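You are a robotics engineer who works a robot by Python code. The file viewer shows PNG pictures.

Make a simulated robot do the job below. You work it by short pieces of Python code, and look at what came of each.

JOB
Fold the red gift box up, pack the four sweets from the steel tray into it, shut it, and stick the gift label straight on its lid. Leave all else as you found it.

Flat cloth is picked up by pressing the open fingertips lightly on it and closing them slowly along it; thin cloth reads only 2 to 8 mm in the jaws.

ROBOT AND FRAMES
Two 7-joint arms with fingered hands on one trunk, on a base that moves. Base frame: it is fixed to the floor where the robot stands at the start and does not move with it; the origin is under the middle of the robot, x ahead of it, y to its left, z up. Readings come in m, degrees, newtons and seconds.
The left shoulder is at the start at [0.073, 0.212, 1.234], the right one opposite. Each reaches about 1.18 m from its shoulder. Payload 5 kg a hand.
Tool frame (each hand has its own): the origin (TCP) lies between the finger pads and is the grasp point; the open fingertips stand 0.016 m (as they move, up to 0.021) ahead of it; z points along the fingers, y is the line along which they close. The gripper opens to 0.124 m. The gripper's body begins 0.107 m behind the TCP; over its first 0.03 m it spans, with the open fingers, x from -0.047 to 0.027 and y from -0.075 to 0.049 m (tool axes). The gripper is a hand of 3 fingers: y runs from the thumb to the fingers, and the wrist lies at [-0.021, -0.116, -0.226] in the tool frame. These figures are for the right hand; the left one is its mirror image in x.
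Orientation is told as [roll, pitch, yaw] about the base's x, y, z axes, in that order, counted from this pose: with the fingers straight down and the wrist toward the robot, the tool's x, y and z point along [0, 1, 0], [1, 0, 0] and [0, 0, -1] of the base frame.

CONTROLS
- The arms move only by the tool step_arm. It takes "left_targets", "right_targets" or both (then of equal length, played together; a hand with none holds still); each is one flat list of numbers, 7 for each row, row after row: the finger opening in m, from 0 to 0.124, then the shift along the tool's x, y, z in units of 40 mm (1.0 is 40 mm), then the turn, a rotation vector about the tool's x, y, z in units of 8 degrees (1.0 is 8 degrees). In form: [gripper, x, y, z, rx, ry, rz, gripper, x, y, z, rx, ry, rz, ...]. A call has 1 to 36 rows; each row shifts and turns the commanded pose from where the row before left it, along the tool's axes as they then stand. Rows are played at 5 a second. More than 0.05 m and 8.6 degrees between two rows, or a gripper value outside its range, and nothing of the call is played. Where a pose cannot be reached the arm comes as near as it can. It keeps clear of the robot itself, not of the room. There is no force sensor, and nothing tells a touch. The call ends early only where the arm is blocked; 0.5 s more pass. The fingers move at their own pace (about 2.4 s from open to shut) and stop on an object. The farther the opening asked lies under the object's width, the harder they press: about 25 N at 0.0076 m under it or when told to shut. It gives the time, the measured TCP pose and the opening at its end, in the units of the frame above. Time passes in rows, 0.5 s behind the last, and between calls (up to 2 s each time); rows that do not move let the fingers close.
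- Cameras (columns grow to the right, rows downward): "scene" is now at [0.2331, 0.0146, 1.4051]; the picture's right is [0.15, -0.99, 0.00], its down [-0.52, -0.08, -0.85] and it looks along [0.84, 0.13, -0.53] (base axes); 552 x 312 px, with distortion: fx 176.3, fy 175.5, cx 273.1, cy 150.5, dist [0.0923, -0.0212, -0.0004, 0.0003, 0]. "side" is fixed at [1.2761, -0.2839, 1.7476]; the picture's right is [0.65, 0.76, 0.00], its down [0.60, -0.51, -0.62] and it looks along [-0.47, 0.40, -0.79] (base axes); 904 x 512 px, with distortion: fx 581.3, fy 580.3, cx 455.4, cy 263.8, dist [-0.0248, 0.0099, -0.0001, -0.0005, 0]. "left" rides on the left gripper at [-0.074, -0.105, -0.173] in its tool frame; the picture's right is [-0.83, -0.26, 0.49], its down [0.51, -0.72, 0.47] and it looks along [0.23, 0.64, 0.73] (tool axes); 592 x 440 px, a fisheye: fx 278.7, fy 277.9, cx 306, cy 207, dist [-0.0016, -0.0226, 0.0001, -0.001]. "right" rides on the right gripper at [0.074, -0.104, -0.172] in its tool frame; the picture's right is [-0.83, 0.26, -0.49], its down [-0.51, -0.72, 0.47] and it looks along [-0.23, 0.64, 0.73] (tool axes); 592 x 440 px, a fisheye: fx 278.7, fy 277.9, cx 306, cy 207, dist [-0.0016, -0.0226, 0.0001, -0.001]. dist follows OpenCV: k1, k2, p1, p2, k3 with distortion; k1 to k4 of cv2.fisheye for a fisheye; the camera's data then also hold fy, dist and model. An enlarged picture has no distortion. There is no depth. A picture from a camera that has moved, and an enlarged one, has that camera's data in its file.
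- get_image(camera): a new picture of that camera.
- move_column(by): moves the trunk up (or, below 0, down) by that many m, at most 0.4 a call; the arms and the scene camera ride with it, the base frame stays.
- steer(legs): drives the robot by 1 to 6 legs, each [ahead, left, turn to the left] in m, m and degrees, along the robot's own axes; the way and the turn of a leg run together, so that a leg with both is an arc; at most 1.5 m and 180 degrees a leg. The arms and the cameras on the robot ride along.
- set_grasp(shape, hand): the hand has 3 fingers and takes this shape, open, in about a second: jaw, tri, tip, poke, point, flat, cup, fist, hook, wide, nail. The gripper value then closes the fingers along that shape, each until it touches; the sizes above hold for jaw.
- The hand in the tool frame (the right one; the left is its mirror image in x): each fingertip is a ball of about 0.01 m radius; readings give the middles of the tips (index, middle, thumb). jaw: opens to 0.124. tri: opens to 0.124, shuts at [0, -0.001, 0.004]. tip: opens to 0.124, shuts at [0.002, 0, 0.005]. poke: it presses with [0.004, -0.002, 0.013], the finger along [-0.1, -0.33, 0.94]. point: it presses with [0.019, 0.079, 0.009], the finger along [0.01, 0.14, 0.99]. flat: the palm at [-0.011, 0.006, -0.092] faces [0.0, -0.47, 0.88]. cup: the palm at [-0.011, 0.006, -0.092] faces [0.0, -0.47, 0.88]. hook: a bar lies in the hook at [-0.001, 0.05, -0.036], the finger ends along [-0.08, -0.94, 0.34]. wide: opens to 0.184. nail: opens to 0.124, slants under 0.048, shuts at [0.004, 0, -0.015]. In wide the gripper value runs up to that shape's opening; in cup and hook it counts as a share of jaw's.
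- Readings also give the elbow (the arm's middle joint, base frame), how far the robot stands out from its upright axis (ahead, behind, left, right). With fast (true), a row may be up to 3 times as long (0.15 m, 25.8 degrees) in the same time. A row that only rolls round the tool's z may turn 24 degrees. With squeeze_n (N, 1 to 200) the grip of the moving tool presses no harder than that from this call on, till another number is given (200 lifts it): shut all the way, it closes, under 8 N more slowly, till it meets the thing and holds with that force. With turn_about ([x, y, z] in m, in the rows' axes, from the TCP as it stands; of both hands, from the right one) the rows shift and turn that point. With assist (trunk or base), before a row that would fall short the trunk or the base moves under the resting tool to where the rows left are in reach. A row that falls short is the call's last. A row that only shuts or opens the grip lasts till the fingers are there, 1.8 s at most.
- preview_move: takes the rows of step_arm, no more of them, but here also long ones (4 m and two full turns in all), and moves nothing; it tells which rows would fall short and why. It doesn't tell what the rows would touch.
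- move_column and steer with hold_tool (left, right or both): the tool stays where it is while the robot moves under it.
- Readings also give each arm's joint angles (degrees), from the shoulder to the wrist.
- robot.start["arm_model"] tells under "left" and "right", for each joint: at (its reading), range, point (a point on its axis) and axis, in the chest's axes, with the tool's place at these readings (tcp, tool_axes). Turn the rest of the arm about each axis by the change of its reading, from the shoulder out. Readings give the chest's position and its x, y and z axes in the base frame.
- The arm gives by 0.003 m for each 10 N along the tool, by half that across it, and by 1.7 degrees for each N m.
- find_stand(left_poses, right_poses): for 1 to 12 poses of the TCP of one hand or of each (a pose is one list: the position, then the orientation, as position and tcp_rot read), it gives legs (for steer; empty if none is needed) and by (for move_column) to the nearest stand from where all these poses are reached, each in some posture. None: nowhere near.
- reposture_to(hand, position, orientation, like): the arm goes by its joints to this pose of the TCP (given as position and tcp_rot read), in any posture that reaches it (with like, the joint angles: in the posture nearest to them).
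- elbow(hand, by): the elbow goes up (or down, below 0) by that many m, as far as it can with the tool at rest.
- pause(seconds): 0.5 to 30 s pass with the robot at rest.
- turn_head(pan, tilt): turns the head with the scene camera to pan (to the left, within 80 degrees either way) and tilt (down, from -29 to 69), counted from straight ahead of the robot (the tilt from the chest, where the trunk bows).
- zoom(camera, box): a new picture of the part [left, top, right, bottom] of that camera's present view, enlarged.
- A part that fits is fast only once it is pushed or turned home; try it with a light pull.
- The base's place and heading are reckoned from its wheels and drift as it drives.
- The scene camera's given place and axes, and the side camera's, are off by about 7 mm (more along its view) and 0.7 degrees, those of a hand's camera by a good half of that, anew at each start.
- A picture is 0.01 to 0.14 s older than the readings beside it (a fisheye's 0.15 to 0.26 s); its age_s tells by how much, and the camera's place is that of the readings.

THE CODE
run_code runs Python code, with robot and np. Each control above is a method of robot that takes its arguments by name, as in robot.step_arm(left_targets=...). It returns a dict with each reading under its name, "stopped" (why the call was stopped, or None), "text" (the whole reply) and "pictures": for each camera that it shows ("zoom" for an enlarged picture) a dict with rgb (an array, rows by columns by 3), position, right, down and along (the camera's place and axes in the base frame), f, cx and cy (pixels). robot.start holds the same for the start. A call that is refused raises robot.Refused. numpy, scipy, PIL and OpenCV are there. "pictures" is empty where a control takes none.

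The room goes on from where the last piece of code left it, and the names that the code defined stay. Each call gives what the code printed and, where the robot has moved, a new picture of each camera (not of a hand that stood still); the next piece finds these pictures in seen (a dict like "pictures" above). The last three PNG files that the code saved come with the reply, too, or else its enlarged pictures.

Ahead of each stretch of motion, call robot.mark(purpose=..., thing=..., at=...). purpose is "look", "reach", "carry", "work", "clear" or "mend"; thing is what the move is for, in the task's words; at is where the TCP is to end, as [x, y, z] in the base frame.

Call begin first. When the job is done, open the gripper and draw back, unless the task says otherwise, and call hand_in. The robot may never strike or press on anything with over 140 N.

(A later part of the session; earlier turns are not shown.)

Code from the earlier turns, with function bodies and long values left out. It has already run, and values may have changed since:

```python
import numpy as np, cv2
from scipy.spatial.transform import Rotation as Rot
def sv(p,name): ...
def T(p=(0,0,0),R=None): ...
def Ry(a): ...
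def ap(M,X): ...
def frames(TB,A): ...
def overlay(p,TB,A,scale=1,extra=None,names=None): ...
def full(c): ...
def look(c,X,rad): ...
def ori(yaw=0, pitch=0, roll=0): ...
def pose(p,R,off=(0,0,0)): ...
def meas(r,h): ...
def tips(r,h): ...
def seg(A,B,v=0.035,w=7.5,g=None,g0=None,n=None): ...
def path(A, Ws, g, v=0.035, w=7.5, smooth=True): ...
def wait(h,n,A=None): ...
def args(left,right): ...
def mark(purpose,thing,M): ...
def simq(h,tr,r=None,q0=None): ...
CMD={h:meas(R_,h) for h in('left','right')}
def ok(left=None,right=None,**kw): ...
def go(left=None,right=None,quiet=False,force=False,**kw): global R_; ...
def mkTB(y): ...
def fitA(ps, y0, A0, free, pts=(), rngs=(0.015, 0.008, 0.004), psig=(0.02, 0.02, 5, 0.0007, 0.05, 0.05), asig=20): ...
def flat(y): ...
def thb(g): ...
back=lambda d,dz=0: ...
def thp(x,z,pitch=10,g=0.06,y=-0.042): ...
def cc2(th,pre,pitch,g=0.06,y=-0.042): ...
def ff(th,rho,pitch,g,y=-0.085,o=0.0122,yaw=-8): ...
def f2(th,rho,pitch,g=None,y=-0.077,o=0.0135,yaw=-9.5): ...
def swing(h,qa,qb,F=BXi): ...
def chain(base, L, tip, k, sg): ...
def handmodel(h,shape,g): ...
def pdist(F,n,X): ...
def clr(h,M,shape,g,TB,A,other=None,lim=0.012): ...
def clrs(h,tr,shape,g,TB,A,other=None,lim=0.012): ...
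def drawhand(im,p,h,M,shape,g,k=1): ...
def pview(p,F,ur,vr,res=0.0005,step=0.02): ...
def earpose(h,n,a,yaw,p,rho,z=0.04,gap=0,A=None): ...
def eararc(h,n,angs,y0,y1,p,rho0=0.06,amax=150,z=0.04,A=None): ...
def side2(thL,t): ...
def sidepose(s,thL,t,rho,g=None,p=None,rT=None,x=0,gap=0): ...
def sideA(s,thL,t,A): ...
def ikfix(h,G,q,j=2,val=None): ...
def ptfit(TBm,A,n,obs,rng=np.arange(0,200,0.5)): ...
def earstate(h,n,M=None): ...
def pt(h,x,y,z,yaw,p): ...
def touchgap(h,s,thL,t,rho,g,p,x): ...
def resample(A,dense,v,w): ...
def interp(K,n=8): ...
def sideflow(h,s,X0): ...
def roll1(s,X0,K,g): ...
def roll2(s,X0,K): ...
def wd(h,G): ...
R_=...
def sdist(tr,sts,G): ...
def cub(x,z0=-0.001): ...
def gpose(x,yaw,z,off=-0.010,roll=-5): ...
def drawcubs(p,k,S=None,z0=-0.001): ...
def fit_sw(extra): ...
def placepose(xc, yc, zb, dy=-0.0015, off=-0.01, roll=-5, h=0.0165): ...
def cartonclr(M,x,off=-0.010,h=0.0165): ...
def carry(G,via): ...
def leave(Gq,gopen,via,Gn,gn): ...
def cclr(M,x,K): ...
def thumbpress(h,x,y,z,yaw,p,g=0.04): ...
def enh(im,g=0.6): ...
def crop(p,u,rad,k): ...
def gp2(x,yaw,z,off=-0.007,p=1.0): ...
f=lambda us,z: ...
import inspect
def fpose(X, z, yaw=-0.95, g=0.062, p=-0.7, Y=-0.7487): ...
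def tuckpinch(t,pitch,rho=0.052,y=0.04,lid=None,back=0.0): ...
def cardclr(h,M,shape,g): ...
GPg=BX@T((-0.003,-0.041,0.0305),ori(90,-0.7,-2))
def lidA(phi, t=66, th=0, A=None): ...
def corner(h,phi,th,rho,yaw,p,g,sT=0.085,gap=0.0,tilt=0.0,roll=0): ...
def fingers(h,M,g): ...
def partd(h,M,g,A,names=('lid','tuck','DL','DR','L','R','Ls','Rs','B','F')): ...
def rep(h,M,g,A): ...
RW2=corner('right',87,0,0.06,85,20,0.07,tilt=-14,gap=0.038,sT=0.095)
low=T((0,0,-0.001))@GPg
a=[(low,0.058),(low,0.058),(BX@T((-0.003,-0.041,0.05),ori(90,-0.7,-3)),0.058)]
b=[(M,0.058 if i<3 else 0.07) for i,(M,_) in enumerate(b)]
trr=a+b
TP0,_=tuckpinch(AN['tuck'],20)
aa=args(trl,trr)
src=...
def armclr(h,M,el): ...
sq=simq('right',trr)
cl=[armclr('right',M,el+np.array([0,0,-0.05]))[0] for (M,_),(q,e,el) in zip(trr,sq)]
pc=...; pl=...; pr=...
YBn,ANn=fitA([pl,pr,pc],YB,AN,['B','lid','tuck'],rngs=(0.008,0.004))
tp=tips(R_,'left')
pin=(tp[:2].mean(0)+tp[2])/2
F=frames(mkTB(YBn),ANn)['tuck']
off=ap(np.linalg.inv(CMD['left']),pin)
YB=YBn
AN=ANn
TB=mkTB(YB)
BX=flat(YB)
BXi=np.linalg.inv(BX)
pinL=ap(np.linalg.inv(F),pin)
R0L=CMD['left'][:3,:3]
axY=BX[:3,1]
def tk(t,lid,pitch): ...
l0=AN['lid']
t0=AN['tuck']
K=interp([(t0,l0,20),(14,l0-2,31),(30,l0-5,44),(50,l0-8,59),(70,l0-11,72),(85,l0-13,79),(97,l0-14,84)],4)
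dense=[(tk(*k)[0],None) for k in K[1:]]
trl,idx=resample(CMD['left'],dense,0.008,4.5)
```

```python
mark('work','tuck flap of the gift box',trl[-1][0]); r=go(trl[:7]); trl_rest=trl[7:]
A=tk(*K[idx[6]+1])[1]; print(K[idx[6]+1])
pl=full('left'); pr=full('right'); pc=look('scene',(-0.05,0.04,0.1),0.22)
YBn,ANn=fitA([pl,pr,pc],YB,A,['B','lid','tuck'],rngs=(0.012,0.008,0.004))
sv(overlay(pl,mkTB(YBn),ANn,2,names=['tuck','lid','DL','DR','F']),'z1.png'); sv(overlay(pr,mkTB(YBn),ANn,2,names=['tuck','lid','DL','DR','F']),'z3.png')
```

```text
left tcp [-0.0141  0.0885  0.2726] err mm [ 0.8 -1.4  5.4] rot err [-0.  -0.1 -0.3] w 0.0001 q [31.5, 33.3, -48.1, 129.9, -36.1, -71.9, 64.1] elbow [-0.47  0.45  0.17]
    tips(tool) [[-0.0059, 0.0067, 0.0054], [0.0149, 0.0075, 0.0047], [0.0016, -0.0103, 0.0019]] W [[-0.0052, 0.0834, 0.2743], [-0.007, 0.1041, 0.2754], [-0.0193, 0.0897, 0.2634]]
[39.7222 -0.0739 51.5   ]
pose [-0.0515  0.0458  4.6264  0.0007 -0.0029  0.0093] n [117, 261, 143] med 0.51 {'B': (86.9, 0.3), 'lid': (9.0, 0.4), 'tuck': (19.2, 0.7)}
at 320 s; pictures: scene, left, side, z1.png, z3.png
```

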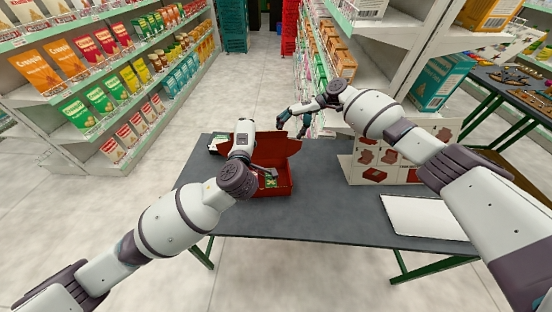

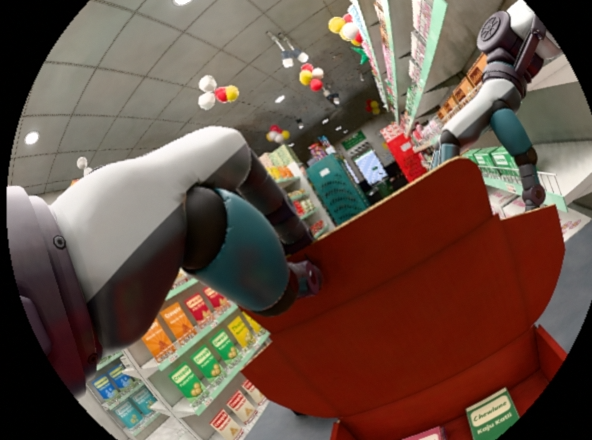

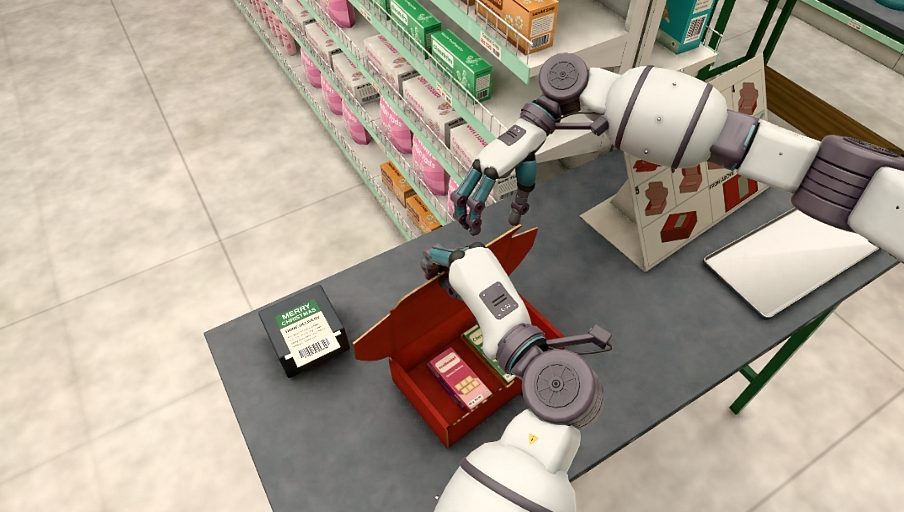

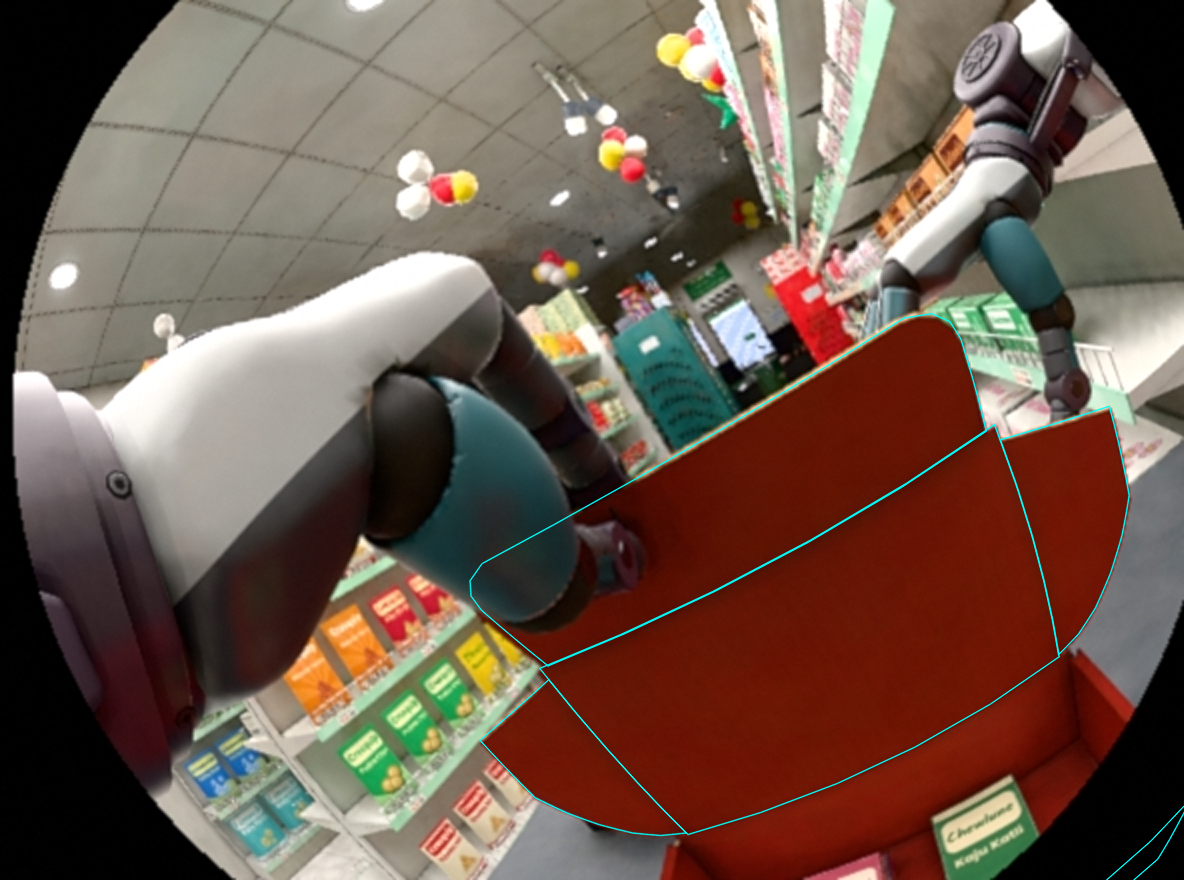

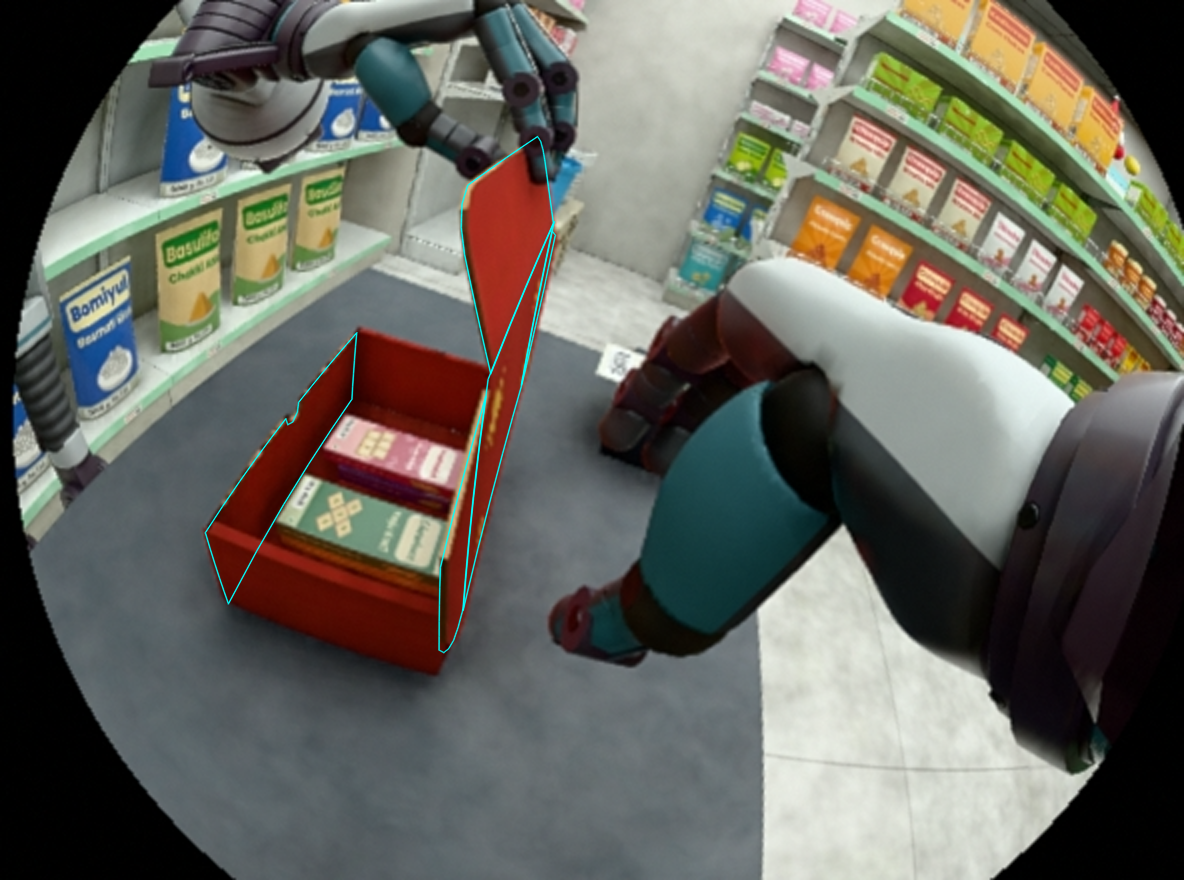

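```python
YB=YBn; AN=ANn; TB=mkTB(YB); BX=flat(YB); BXi=np.linalg.inv(BX)
tp=tips(R_,'left'); pin=(tp[:2].mean(0)+tp[2])/2; F=frames(TB,AN)['tuck']
pinL=ap(np.linalg.inv(F),pin); print('pin in tuck',pinL,ap(np.linalg.inv(F),tp))
off=ap(np.linalg.inv(meas(R_,'left')),pin); print('pin in tool',off)
K=interp([(36,2,53),(50,-3,61),(70,-7,72),(85,-9,79),(99,-10,84)],4)
dense=[(tk(*k)[0],None) for k in K]
print(np.round(CMD['left'][:3,3],4),np.round(dense[0][0][:3,3],4))
trl,idx=resample(CMD['left'],dense,0.007,4.5); print(len(trl))
for (M,_),i in list(zip(trl,idx)):
    A=tk(*K[i])[1]; print(np.round(K[i]),np.round(ap(BXi,M[:3,3]),3),{k:v for k,v in clr('left',M,'jaw',0.002,TB,A,lim=0.03).items() if 'tuck' not in k},clr('right',CMD['right'],'jaw',0.07,TB,A,other=('left',M,'jaw',0.0),lim=0.02))
print([armclr('left',M,el)[1] for (M,_),(q,e,el) in zip(trl,simq('left',trl))],ok(trl))
```

```text
pin in tuck [0.0516 0.0427 0.0005] [[ 0.0534  0.0338 -0.0079]
 [ 0.0545  0.0545 -0.0082]
 [ 0.0493  0.0412  0.009 ]]
pin in tool [ 0.003  -0.0016  0.0035]
[-0.0149  0.0899  0.2672] [-0.0035  0.0894  0.2686]
10
[36.  2. 53.] [0.046 0.04  0.268] {} {}
[39.  1. 55.] [0.053 0.04  0.268] {} {}
[46. -2. 59.] [0.057 0.04  0.265] {} {'DR/thumb': 19, 'DR/thumbtip': 19}
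[55. -4. 64.] [0.058 0.04  0.261] {} {'lid/index': 18, 'lid/indextip': 18, 'DR/thumb': 15, 'DR/thumbtip': 14, 'tuck/index': 19, 'tuck/indextip': 19}
[65. -6. 70.] [0.059 0.04  0.256] {} {'lid/index': 13, 'lid/indextip': 13, 'DR/thumb': 11, 'DR/thumbtip': 10, 'tuck/index': 14, 'tuck/indextip': 14}
[70. -7. 72.] [0.059 0.04  0.25 ] {} {'lid/index': 11, 'lid/indextip': 11, 'DR/thumb': 9, 'DR/thumbtip': 8, 'tuck/index': 12, 'tuck/indextip': 12}
[78. -8. 76.] [0.059 0.04  0.244] {} {'lid/index': 8, 'lid/indextip': 8, 'DR/thumb': 7, 'DR/thumbtip': 6, 'tuck/index': 9, 'tuck/indextip': 9}
[85. -9. 79.] [0.06  0.04  0.237] {} {'lid/index': 6, 'lid/indextip': 6, 'DR/thumb': 6, 'DR/thumbtip': 4, 'tuck/index': 7, 'tuck/indextip': 7}
[ 92. -10.  82.] [0.06  0.04  0.231] {} {'lid/index': 4, 'lid/indextip': 4, 'DR/thumb': 5, 'DR/thumbtip': 3, 'tuck/index': 5, 'tuck/indextip': 5}
[ 99. -10.  84.] [0.06  0.04  0.224] {} {'lid/index': 3, 'lid/indextip': 3, 'DR/thumb': 4, 'DR/thumbtip': 2, 'tuck/index': 4, 'tuck/indextip': 4}
[111, 106, 99, 92, 85, 80, 77, 74, 66, 58] True
at 320 s; pictures: scene, side
```

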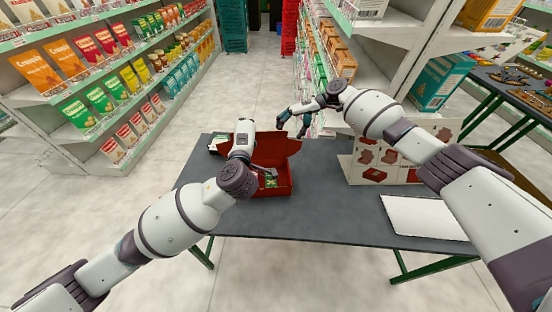

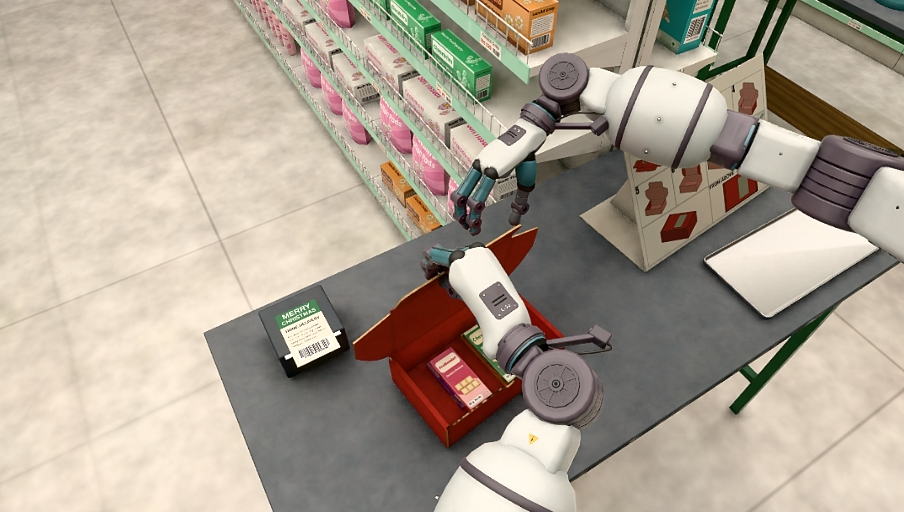

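```python
K=interp([(40,4,54),(52,1,61),(70,-2,72),(85,-3.5,79),(99,-4,84)],4)
dense=[(tk(*k)[0],None) for k in K]
trl,idx=resample(CMD['left'],dense,0.0065,4.5); print(len(trl),[np.round(ap(BXi,M[:3,3]),3).tolist() for M,_ in trl])
if ok(trl):
    r=go(trl); A=tk(*K[-1])[1]
    pl=full('left'); pr=full('right'); pc=look('scene',(-0.05,0.04,0.1),0.22); ps=look('side',(-0.05,0.04,0.1),0.25)
    YBn,ANn=fitA([pl,pr,ps],YB,A,['B','lid','tuck','DL','DR'],rngs=(0.015,0.008,0.004))
    sv(overlay(ps,mkTB(YBn),ANn,1,names=['tuck','lid','DL','DR','F']),'z2.png'); sv(overlay(pr,mkTB(YBn),ANn,2,names=['tuck','lid','DL','DR','F']),'z3.png')
```

```text
9 [[0.042, 0.04, 0.264], [0.044, 0.04, 0.261], [0.044, 0.04, 0.256], [0.044, 0.04, 0.252], [0.044, 0.04, 0.246], [0.044, 0.04, 0.24], [0.044, 0.04, 0.234], [0.045, 0.04, 0.227], [0.045, 0.04, 0.221]]
left tcp [-0.0089  0.0893  0.2236] err mm [1.  0.5 2.3] rot err [ 0.3 -0.5  0. ] w 0.0001 q [25.2, 32.4, -55.0, 109.6, -93.2, -64.3, 104.8] elbow [-0.51  0.44  0.15]
    tips(tool) [[-0.0066, 0.0052, 0.0049], [0.0158, 0.006, 0.0037], [0.001, -0.0122, 0.0037]] W [[-0.003, 0.0832, 0.2282], [-0.0062, 0.1054, 0.2293], [-0.0065, 0.0907, 0.2111]]
pose [-0.0502  0.0478  4.675   0.0017  0.003  -0.01  ] n [68, 214, 251] med 0.56 {'B': (83.8, 0.7), 'lid': (-0.0, 0.9), 'tuck': (96.4, 0.7), 'DL': (-0.3, 1.0), 'DR': (-0.1, 0.6)}
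at 322 s; pictures: scene, left, side, z2.png, z3.png
```

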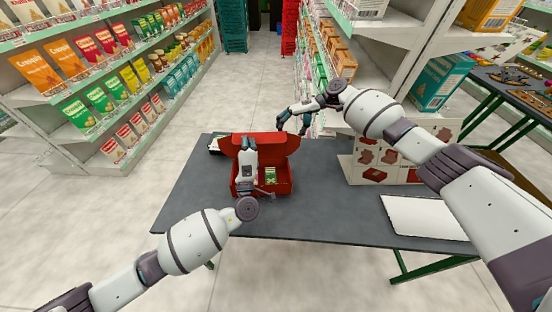

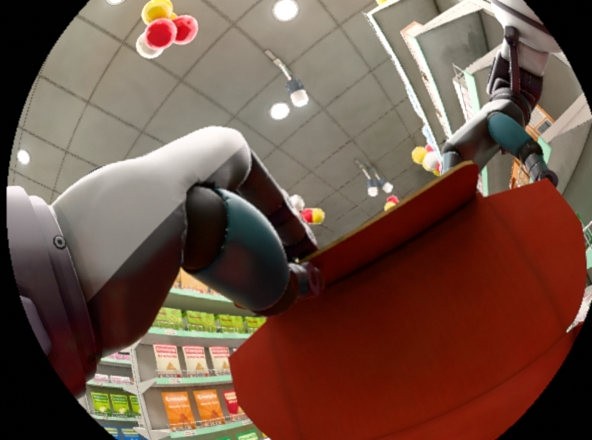

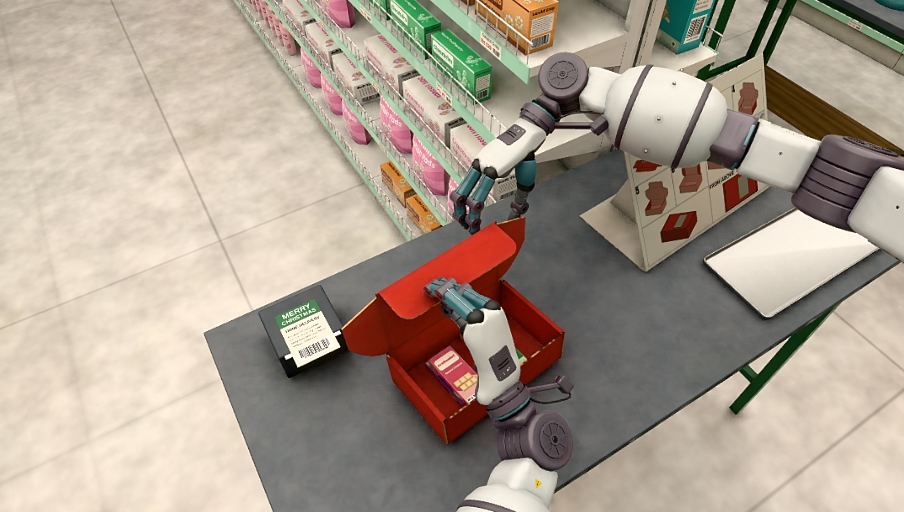

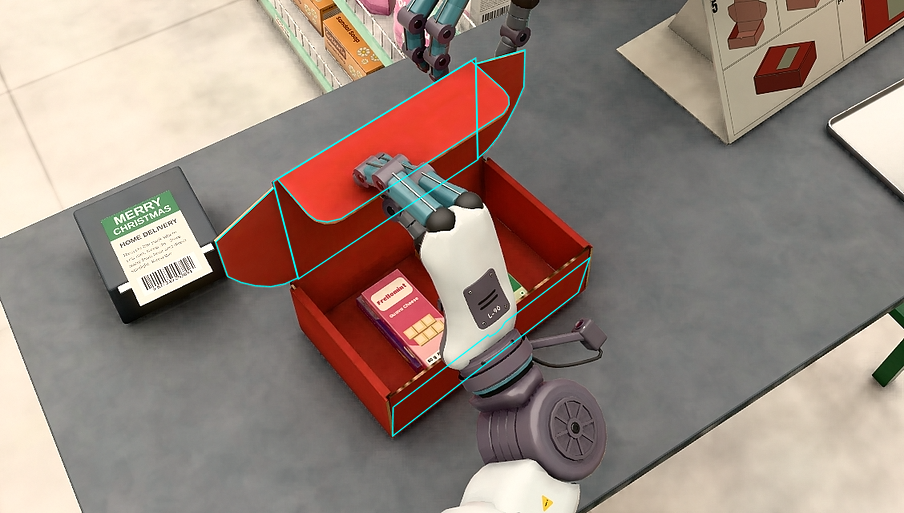

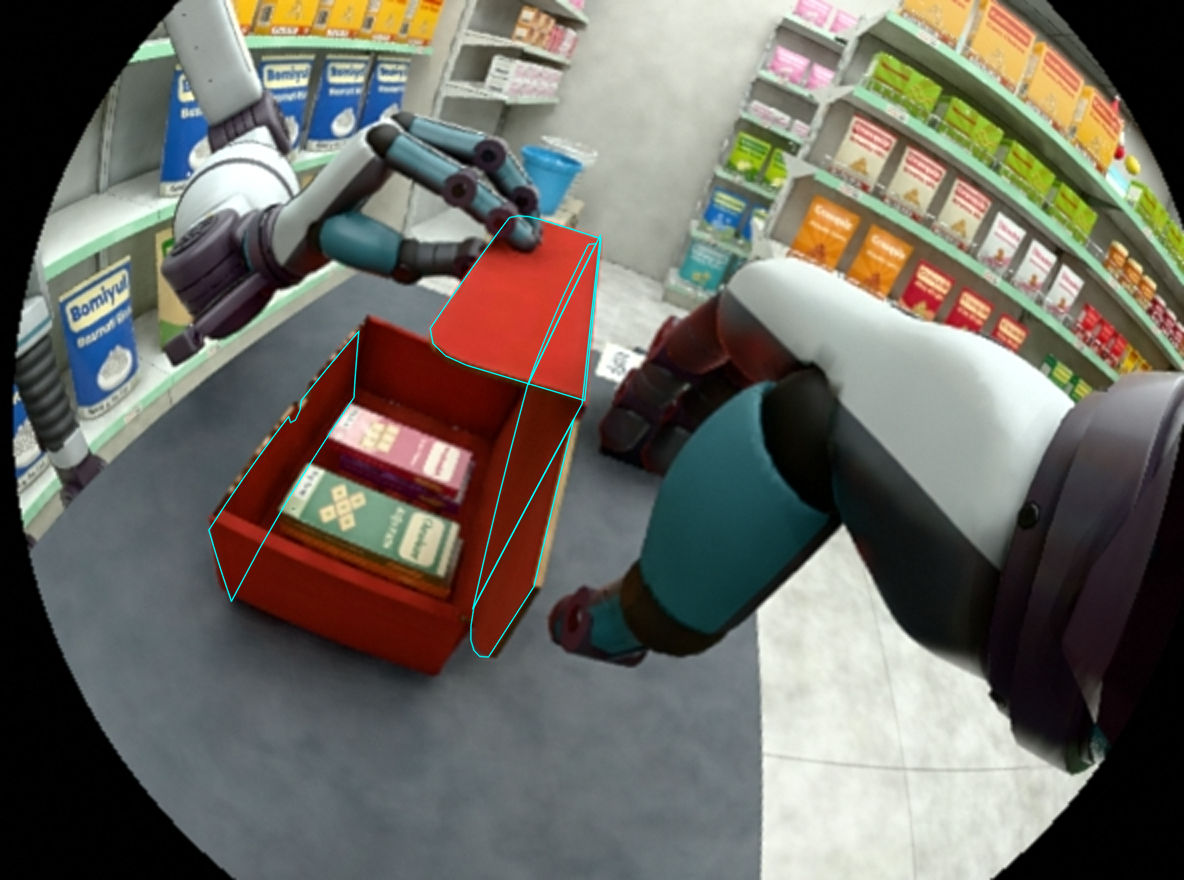

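```python
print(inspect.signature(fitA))
y0=np.array(YBn); y0[4]=2.5; y0[3]=0.003
Yt,At=fitA([pl,pr,ps,pc],y0,{**ANn,'B':87},['B','lid','tuck'],rngs=(0.010,0.006,0.004),psig=(0.01,0.01,3,0.01,5,1))
tp=tips(R_,'left'); pin=(tp[:2].mean(0)+tp[2])/2; F=frames(mkTB(Yt),At)['tuck']
print('pin in tuck',ap(np.linalg.inv(F),pin), 'tool',ap(np.linalg.inv(meas(R_,'left')),pin))
print('rear bottom edge',ap(mkTB(Yt),(0.0772,0,-0.002)))
sv(overlay(pr,mkTB(Yt),At,2,names=['tuck','lid','DL','DR','F','R','L']),'z3.png')
```

```text
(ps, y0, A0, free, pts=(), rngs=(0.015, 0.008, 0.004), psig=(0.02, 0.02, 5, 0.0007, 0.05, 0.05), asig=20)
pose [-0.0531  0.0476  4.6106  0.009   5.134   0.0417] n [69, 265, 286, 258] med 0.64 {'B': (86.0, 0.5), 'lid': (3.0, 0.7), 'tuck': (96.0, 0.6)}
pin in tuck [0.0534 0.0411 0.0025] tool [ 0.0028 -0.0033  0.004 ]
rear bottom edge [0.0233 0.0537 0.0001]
at 322 s; pictures: z3.png
```

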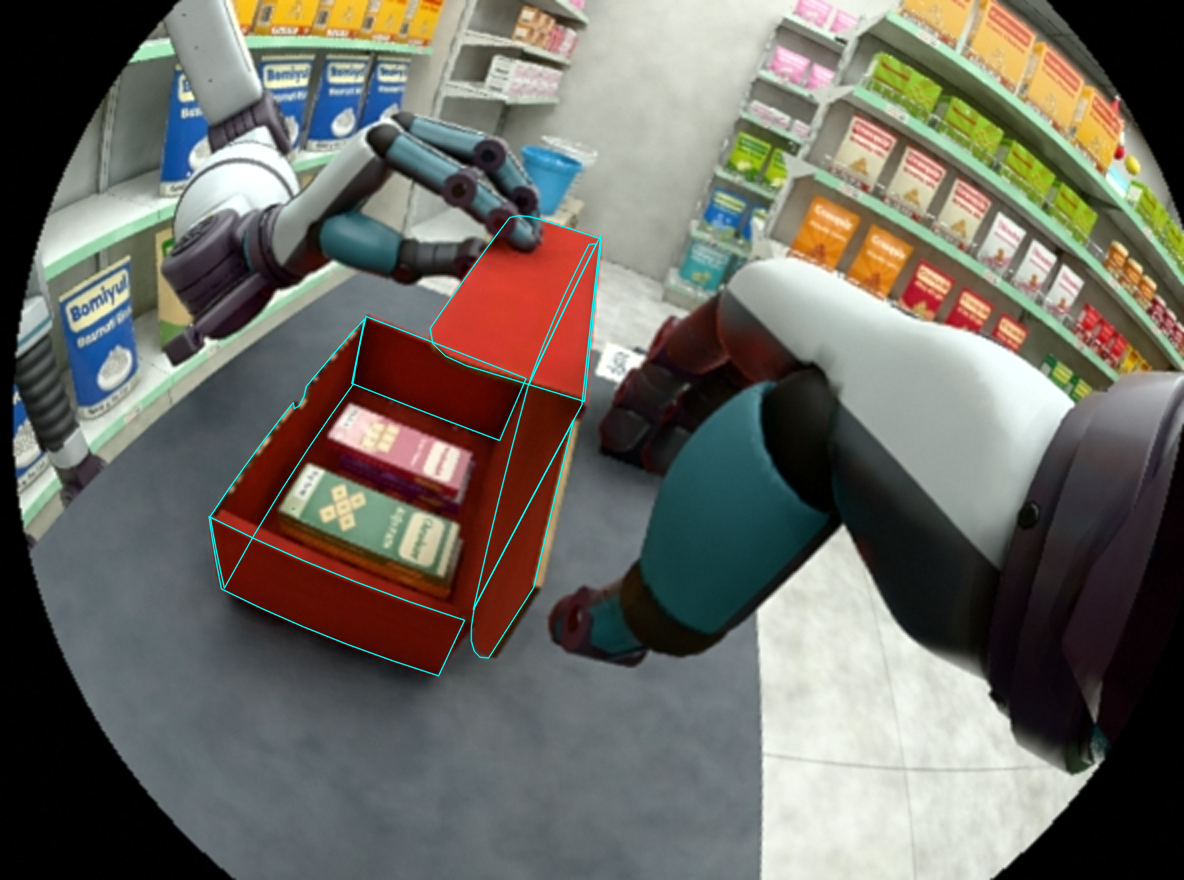

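```python
YB=np.array([-0.0535,0.0475,4.6,0.0005,0,0]); TB=mkTB(YB); BX=flat(YB); BXi=np.linalg.inv(BX); AN={**At,'B':86.5,'lid':7.0,'tuck':92}
pinL=np.array([0.0534,0.041,0.001]); off=np.array([0.003,-0.002,0.004])
LH=T((0,0,-0.002))@tk(92,7,84)[0]; print(np.round(CMD['left'][:3,3],4),np.round(LH[:3,3],4))
PH=86.5
KD=interp([(0,0.057,85,20,-14,0.07),(30,0.054,69,21,-8,0.07),(60,0.050,54,22,-3,0.07),(92,0.046,42,24,0,0.07),(130,0.041,33,27,0,0.07)],4)
def dpose(k,gap=0): return corner('right',PH,k[0],k[1],k[2],k[3],k[5],sT=0.088,tilt=k[4],gap=gap)
for k in KD[::2]:
    M=dpose(k); A={**AN,'DR':k[0]}
    print(np.round(k[:1]),rep('right',M,k[5],A),{a:b for a,b in clr('right',M,'jaw',k[5],TB,A,other=('left',LH,'jaw',0.0),lim=0.04).items() if 'hand' in a},round(wd('right',M),2))
tt=[(dpose(k),None) for k in KD[::2]]
for (M,_),(q,e,el) in zip(tt,simq('right',tt)): print(np.round(q),round(e,4),np.round(el,2),armclr('right',M,el))
```

```text
[-0.0099  0.0889  0.2213] [-0.0406  0.0866  0.2164]
[0.] {'thumb': 3, 'thumbtip': -1, 'index': 13, 'indextip': 8, 'middle': 37, 'middletip': 31, 'palm': 60, 'cam': 143, 'tipend': -1} {} 0.78
[15.] {'thumb': 2, 'thumbtip': -1, 'index': 7, 'indextip': 3, 'middle': 32, 'middletip': 27, 'palm': 54, 'cam': 142, 'tipend': -1} {} 0.74
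[30.] {'thumb': 2, 'thumbtip': -1, 'index': 3, 'indextip': 0, 'middle': 27, 'middletip': 22, 'palm': 50, 'cam': 141, 'tipend': -1} {} 0.7
[45.] {'thumb': 3, 'thumbtip': -1, 'index': -1, 'indextip': -2, 'middle': 23, 'middletip': 19, 'palm': 49, 'cam': 140, 'tipend': -1} {} 0.66
[60.] {'thumb': 4, 'thumbtip': -1, 'index': -3, 'indextip': -3, 'middle': 19, 'middletip': 17, 'palm': 48, 'cam': 140, 'tipend': -1} {} 0.62
[76.] {'thumb': 6, 'thumbtip': -1, 'index': -4, 'indextip': -3, 'middle': 16, 'middletip': 16, 'palm': 48, 'cam': 137, 'tipend': -1} {} 0.59
[92.] {'thumb': 9, 'thumbtip': -1, 'index': -2, 'indextip': 0, 'middle': 16, 'middletip': 17, 'palm': 47, 'cam': 130, 'tipend': -1} {} 0.58
[110.] {'thumb': 10, 'thumbtip': -1, 'index': 4, 'indextip': 6, 'middle': 20, 'middletip': 21, 'palm': 47, 'cam': 120, 'tipend': -1} {} 0.57
[130.] {'thumb': -4, 'thumbtip': -1, 'index': 12, 'indextip': 15, 'middle': 27, 'middletip': 29, 'palm': 47, 'cam': 111, 'tipend': -1} {} 0.56
[ 66.  35. -57.  74. 115. -73. -58.] 0.0 [-0.28 -0.46  0.34] (55, 268)
[ 62.  40. -56.  83. 109. -64. -51.] 0.0 [-0.31 -0.49  0.33] (70, 265)
[ 59.  43. -55.  92. 102. -54. -42.] 0.0 [-0.34 -0.52  0.33] (90, 264)
[ 57.  46. -56.  99.  92. -46. -30.] 0.0 [-0.36 -0.54  0.33] (118, 264)
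[ 56.  48. -57. 105.  79. -39. -16.] 0.0 [-0.37 -0.55  0.33] (149, 263)
[ 54.  49. -57. 109.  63. -36.  -0.] 0.0 [-0.38 -0.55  0.32] (178, 257)
[ 50.  47. -55. 113.  49. -37.  12.] 0.0 [-0.39 -0.54  0.3 ] (202, 244)
[ 47.  45. -52. 114.  38. -40.  21.] 0.0 [-0.39 -0.53  0.28] (217, 219)
[ 44.  42. -49. 115.  30. -43.  26.] 0.0 [-0.4  -0.51  0.25] (223, 196)
at 322 s; pictures: none, as the robot has not moved
```

```python
KD=interp([(0,0.057,85,20,-15,0.07),(30,0.054,66,20,-10,0.074),(60,0.050,49,22,-6,0.08),(92,0.046,40,26,-3,0.088),(130,0.041,40,33,0,0.098)],4)
for k in KD[::2]:
    M=dpose(k); A={**AN,'DR':k[0]}
    print(np.round(k[:1]),rep('right',M,k[5],A),{a:b for a,b in clr('right',M,'jaw',k[5],TB,A,other=('left',LH,'jaw',0.0),lim=0.04).items() if 'hand' in a},round(wd('right',M),2))
```

```text
[0.] {'thumb': 3, 'thumbtip': -1, 'index': 14, 'indextip': 8, 'middle': 38, 'middletip': 32, 'palm': 61, 'cam': 143, 'tipend': -1} {} 0.79
[15.] {'thumb': 2, 'thumbtip': -1, 'index': 11, 'indextip': 7, 'middle': 36, 'middletip': 30, 'palm': 54, 'cam': 141, 'tipend': -1} {} 0.74
[30.] {'thumb': 2, 'thumbtip': -1, 'index': 10, 'indextip': 6, 'middle': 34, 'middletip': 28, 'palm': 48, 'cam': 140, 'tipend': -1} {} 0.7
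[45.] {'thumb': 2, 'thumbtip': -1, 'index': 11, 'indextip': 9, 'middle': 33, 'middletip': 29, 'palm': 46, 'cam': 139, 'tipend': -1} {} 0.65
[60.] {'thumb': 3, 'thumbtip': -1, 'index': 11, 'indextip': 11, 'middle': 31, 'middletip': 30, 'palm': 46, 'cam': 138, 'tipend': -1} {} 0.62
[76.] {'thumb': 4, 'thumbtip': -1, 'index': 12, 'indextip': 14, 'middle': 30, 'middletip': 31, 'palm': 47, 'cam': 131, 'tipend': -1} {} 0.6
[92.] {'thumb': 7, 'thumbtip': -1, 'index': 13, 'indextip': 15, 'middle': 30, 'middletip': 32, 'palm': 50, 'cam': 125, 'tipend': -1} {} 0.58
[110.] {'thumb': 6, 'thumbtip': -1, 'index': 16, 'indextip': 16, 'middle': 32, 'middletip': 33, 'palm': 52, 'cam': 118, 'tipend': -1} {} 0.58
[130.] {'thumb': -6, 'thumbtip': -1, 'index': 23, 'indextip': 22, 'middle': 39, 'middletip': 39, 'palm': 55, 'cam': 110, 'tipend': -1} {} 0.57
at 322 s; pictures: none, as the robot has not moved
```

```python
def dpose(k,gap=0): return corner('right',PH,k[0],k[1],k[2],k[3],k[5],sT=0.079,tilt=k[4],gap=gap)
KD=interp([(0,0.057,85,20,-15,0.07),(30,0.054,66,21,-10,0.074),(60,0.050,51,24,-6,0.082),(92,0.046,44,29,-4,0.092),(130,0.041,47,38,-4,0.104)],4)
for k in KD[::2]:
    M=dpose(k); A={**AN,'DR':k[0]}
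    print(np.round(k[:1]),rep('right',M,k[5],A),{a:b for a,b in clr('right',M,'jaw',k[5],TB,A,other=('left',LH,'jaw',0.0),lim=0.04).items() if 'hand' in a},round(wd('right',M),2))
# approach + first part of the sweep
pre=dpose(KD[0],0.012)
trr=[(M,0.07) for M,_ in seg(CMD['right'],pre,n=4)]+[(dpose(KD[0],0.002),0.07)]
arc,idx=resample(trr[-1][0],[(dpose(k),float(k[5])) for k in KD],0.012,5.5)
print(len(arc),[round(KD[i][0]) for i in idx])
trl=seg(CMD['left'],LH,n=3)
n1=next(i for i,j in enumerate(idx) if KD[j][0]>=58)+1
print(ok(trl,trr+arc))
```

```text
[0.] {'thumb': 3, 'thumbtip': -1, 'index': 14, 'indextip': 8, 'middle': 38, 'middletip': 32, 'palm': 54, 'cam': 136, 'tipend': -1} {} 0.79
[15.] {'thumb': 2, 'thumbtip': -1, 'index': 12, 'indextip': 7, 'middle': 36, 'middletip': 30, 'palm': 46, 'cam': 134, 'tipend': -1} {} 0.74
[30.] {'thumb': 2, 'thumbtip': -1, 'index': 10, 'indextip': 7, 'middle': 34, 'middletip': 28, 'palm': 41, 'cam': 133, 'tipend': -1} {} 0.7
[45.] {'thumb': 2, 'thumbtip': -1, 'index': 9, 'indextip': 8, 'middle': 32, 'middletip': 28, 'palm': 39, 'cam': 132, 'tipend': -1} {} 0.66
[60.] {'thumb': 3, 'thumbtip': -1, 'index': 8, 'indextip': 9, 'middle': 29, 'middletip': 28, 'palm': 40, 'cam': 131, 'tipend': -1} {} 0.63
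[76.] {'thumb': 5, 'thumbtip': -1, 'index': 7, 'indextip': 11, 'middle': 27, 'middletip': 29, 'palm': 41, 'cam': 129, 'tipend': -1} {} 0.6
[92.] {'thumb': 8, 'thumbtip': -1, 'index': 8, 'indextip': 11, 'middle': 26, 'middletip': 30, 'palm': 43, 'cam': 122, 'tipend': -1} {} 0.59
[110.] {'thumb': 8, 'thumbtip': -1, 'index': 12, 'indextip': 13, 'middle': 29, 'middletip': 31, 'palm': 44, 'cam': 115, 'tipend': -1} {} 0.59
[130.] {'thumb': -3, 'thumbtip': -1, 'index': 18, 'indextip': 17, 'middle': 35, 'middletip': 36, 'palm': 46, 'cam': 107, 'tipend': -1} {} 0.6
12 [8, 15, 22, 37, 45, 52, 60, 76, 92, 110, 120, 130]
True
at 322 s; pictures: scene, side
```

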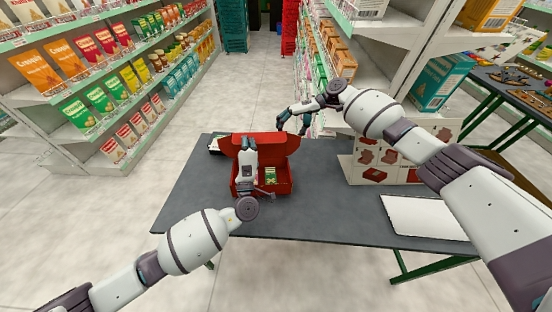

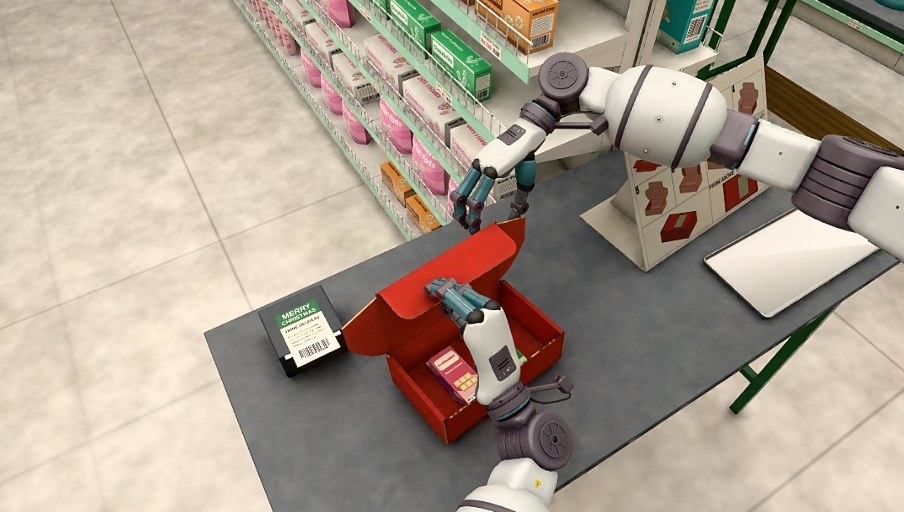

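```python
mark('work','right dust flap of the gift box',arc[n1-1][0]); r=go(trl,trr+arc[:n1])
pl=full('left'); pr=full('right'); pc=look('scene',(-0.05,0.04,0.1),0.22); ps=look('side',(-0.05,0.04,0.1),0.25)
YBn,ANn=fitA([pl,pr,ps,pc],YB,{**AN,'DR':55},['B','lid','tuck','DR'],rngs=(0.018,0.010,0.005),psig=(0.02,0.02,6,0.002,1,0.5))
sv(overlay(pl,mkTB(YBn),ANn,2,names=['tuck','lid','DL','DR','F']),'z1.png');sv(overlay(ps,mkTB(YBn),ANn,1,names=['tuck','lid','DL','DR','F']),'z2.png'); sv(overlay(pr,mkTB(YBn),ANn,2,names=['tuck','lid','DL','DR','F']),'z3.png')
print('thumb in flap',ap(np.linalg.inv(frames(mkTB(YBn),ANn)['DR']),tips(r,'right')[2]))
```

```text
left tcp [-0.041   0.0862  0.22  ] err mm [-0.3 -0.4  3.5] rot err [ 0.1 -0.5 -0.3] w 0.0001 q [23.0, 33.6, -56.3, 112.6, -94.5, -66.3, 103.8] elbow [-0.53  0.45  0.15]
    tips(tool) [[-0.0066, 0.0052, 0.0049], [0.0158, 0.006, 0.0037], [0.001, -0.0122, 0.0037]] W [[-0.035, 0.0801, 0.2246], [-0.0381, 0.1023, 0.2257], [-0.0386, 0.0875, 0.2075]]
right tcp [ 0.0248 -0.0641  0.1703] err mm [-1.3 -1.  -1.2] rot err [-0.2  0.1  0.3] w 0.0827 q [62.4, 50.2, -66.7, 104.4, 78.9, -33.4, -9.5] elbow [-0.36 -0.55  0.36]
    tips(tool) [[0.0094, 0.0506, 0.0048], [-0.016, 0.0501, 0.0053], [-0.0007, -0.0541, 0.0041]] W [[0.0456, -0.0188, 0.1837], [0.0663, -0.0332, 0.1811], [-0.0039, -0.1044, 0.1479]]
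pose [-0.0534  0.047   4.4876  0.0019  0.2329  0.0857] n [62, 220, 288, 244] med 0.65 {'B': (85.5, 0.6), 'lid': (9.2, 0.8), 'tuck': (124.6, 2.4), 'DR': (56.7, 0.7)}
thumb in flap [ 0.0538  0.0764 -0.0102]
at 325 s; pictures: scene, right, left, side, z1.png, z2.png, z3.png
```

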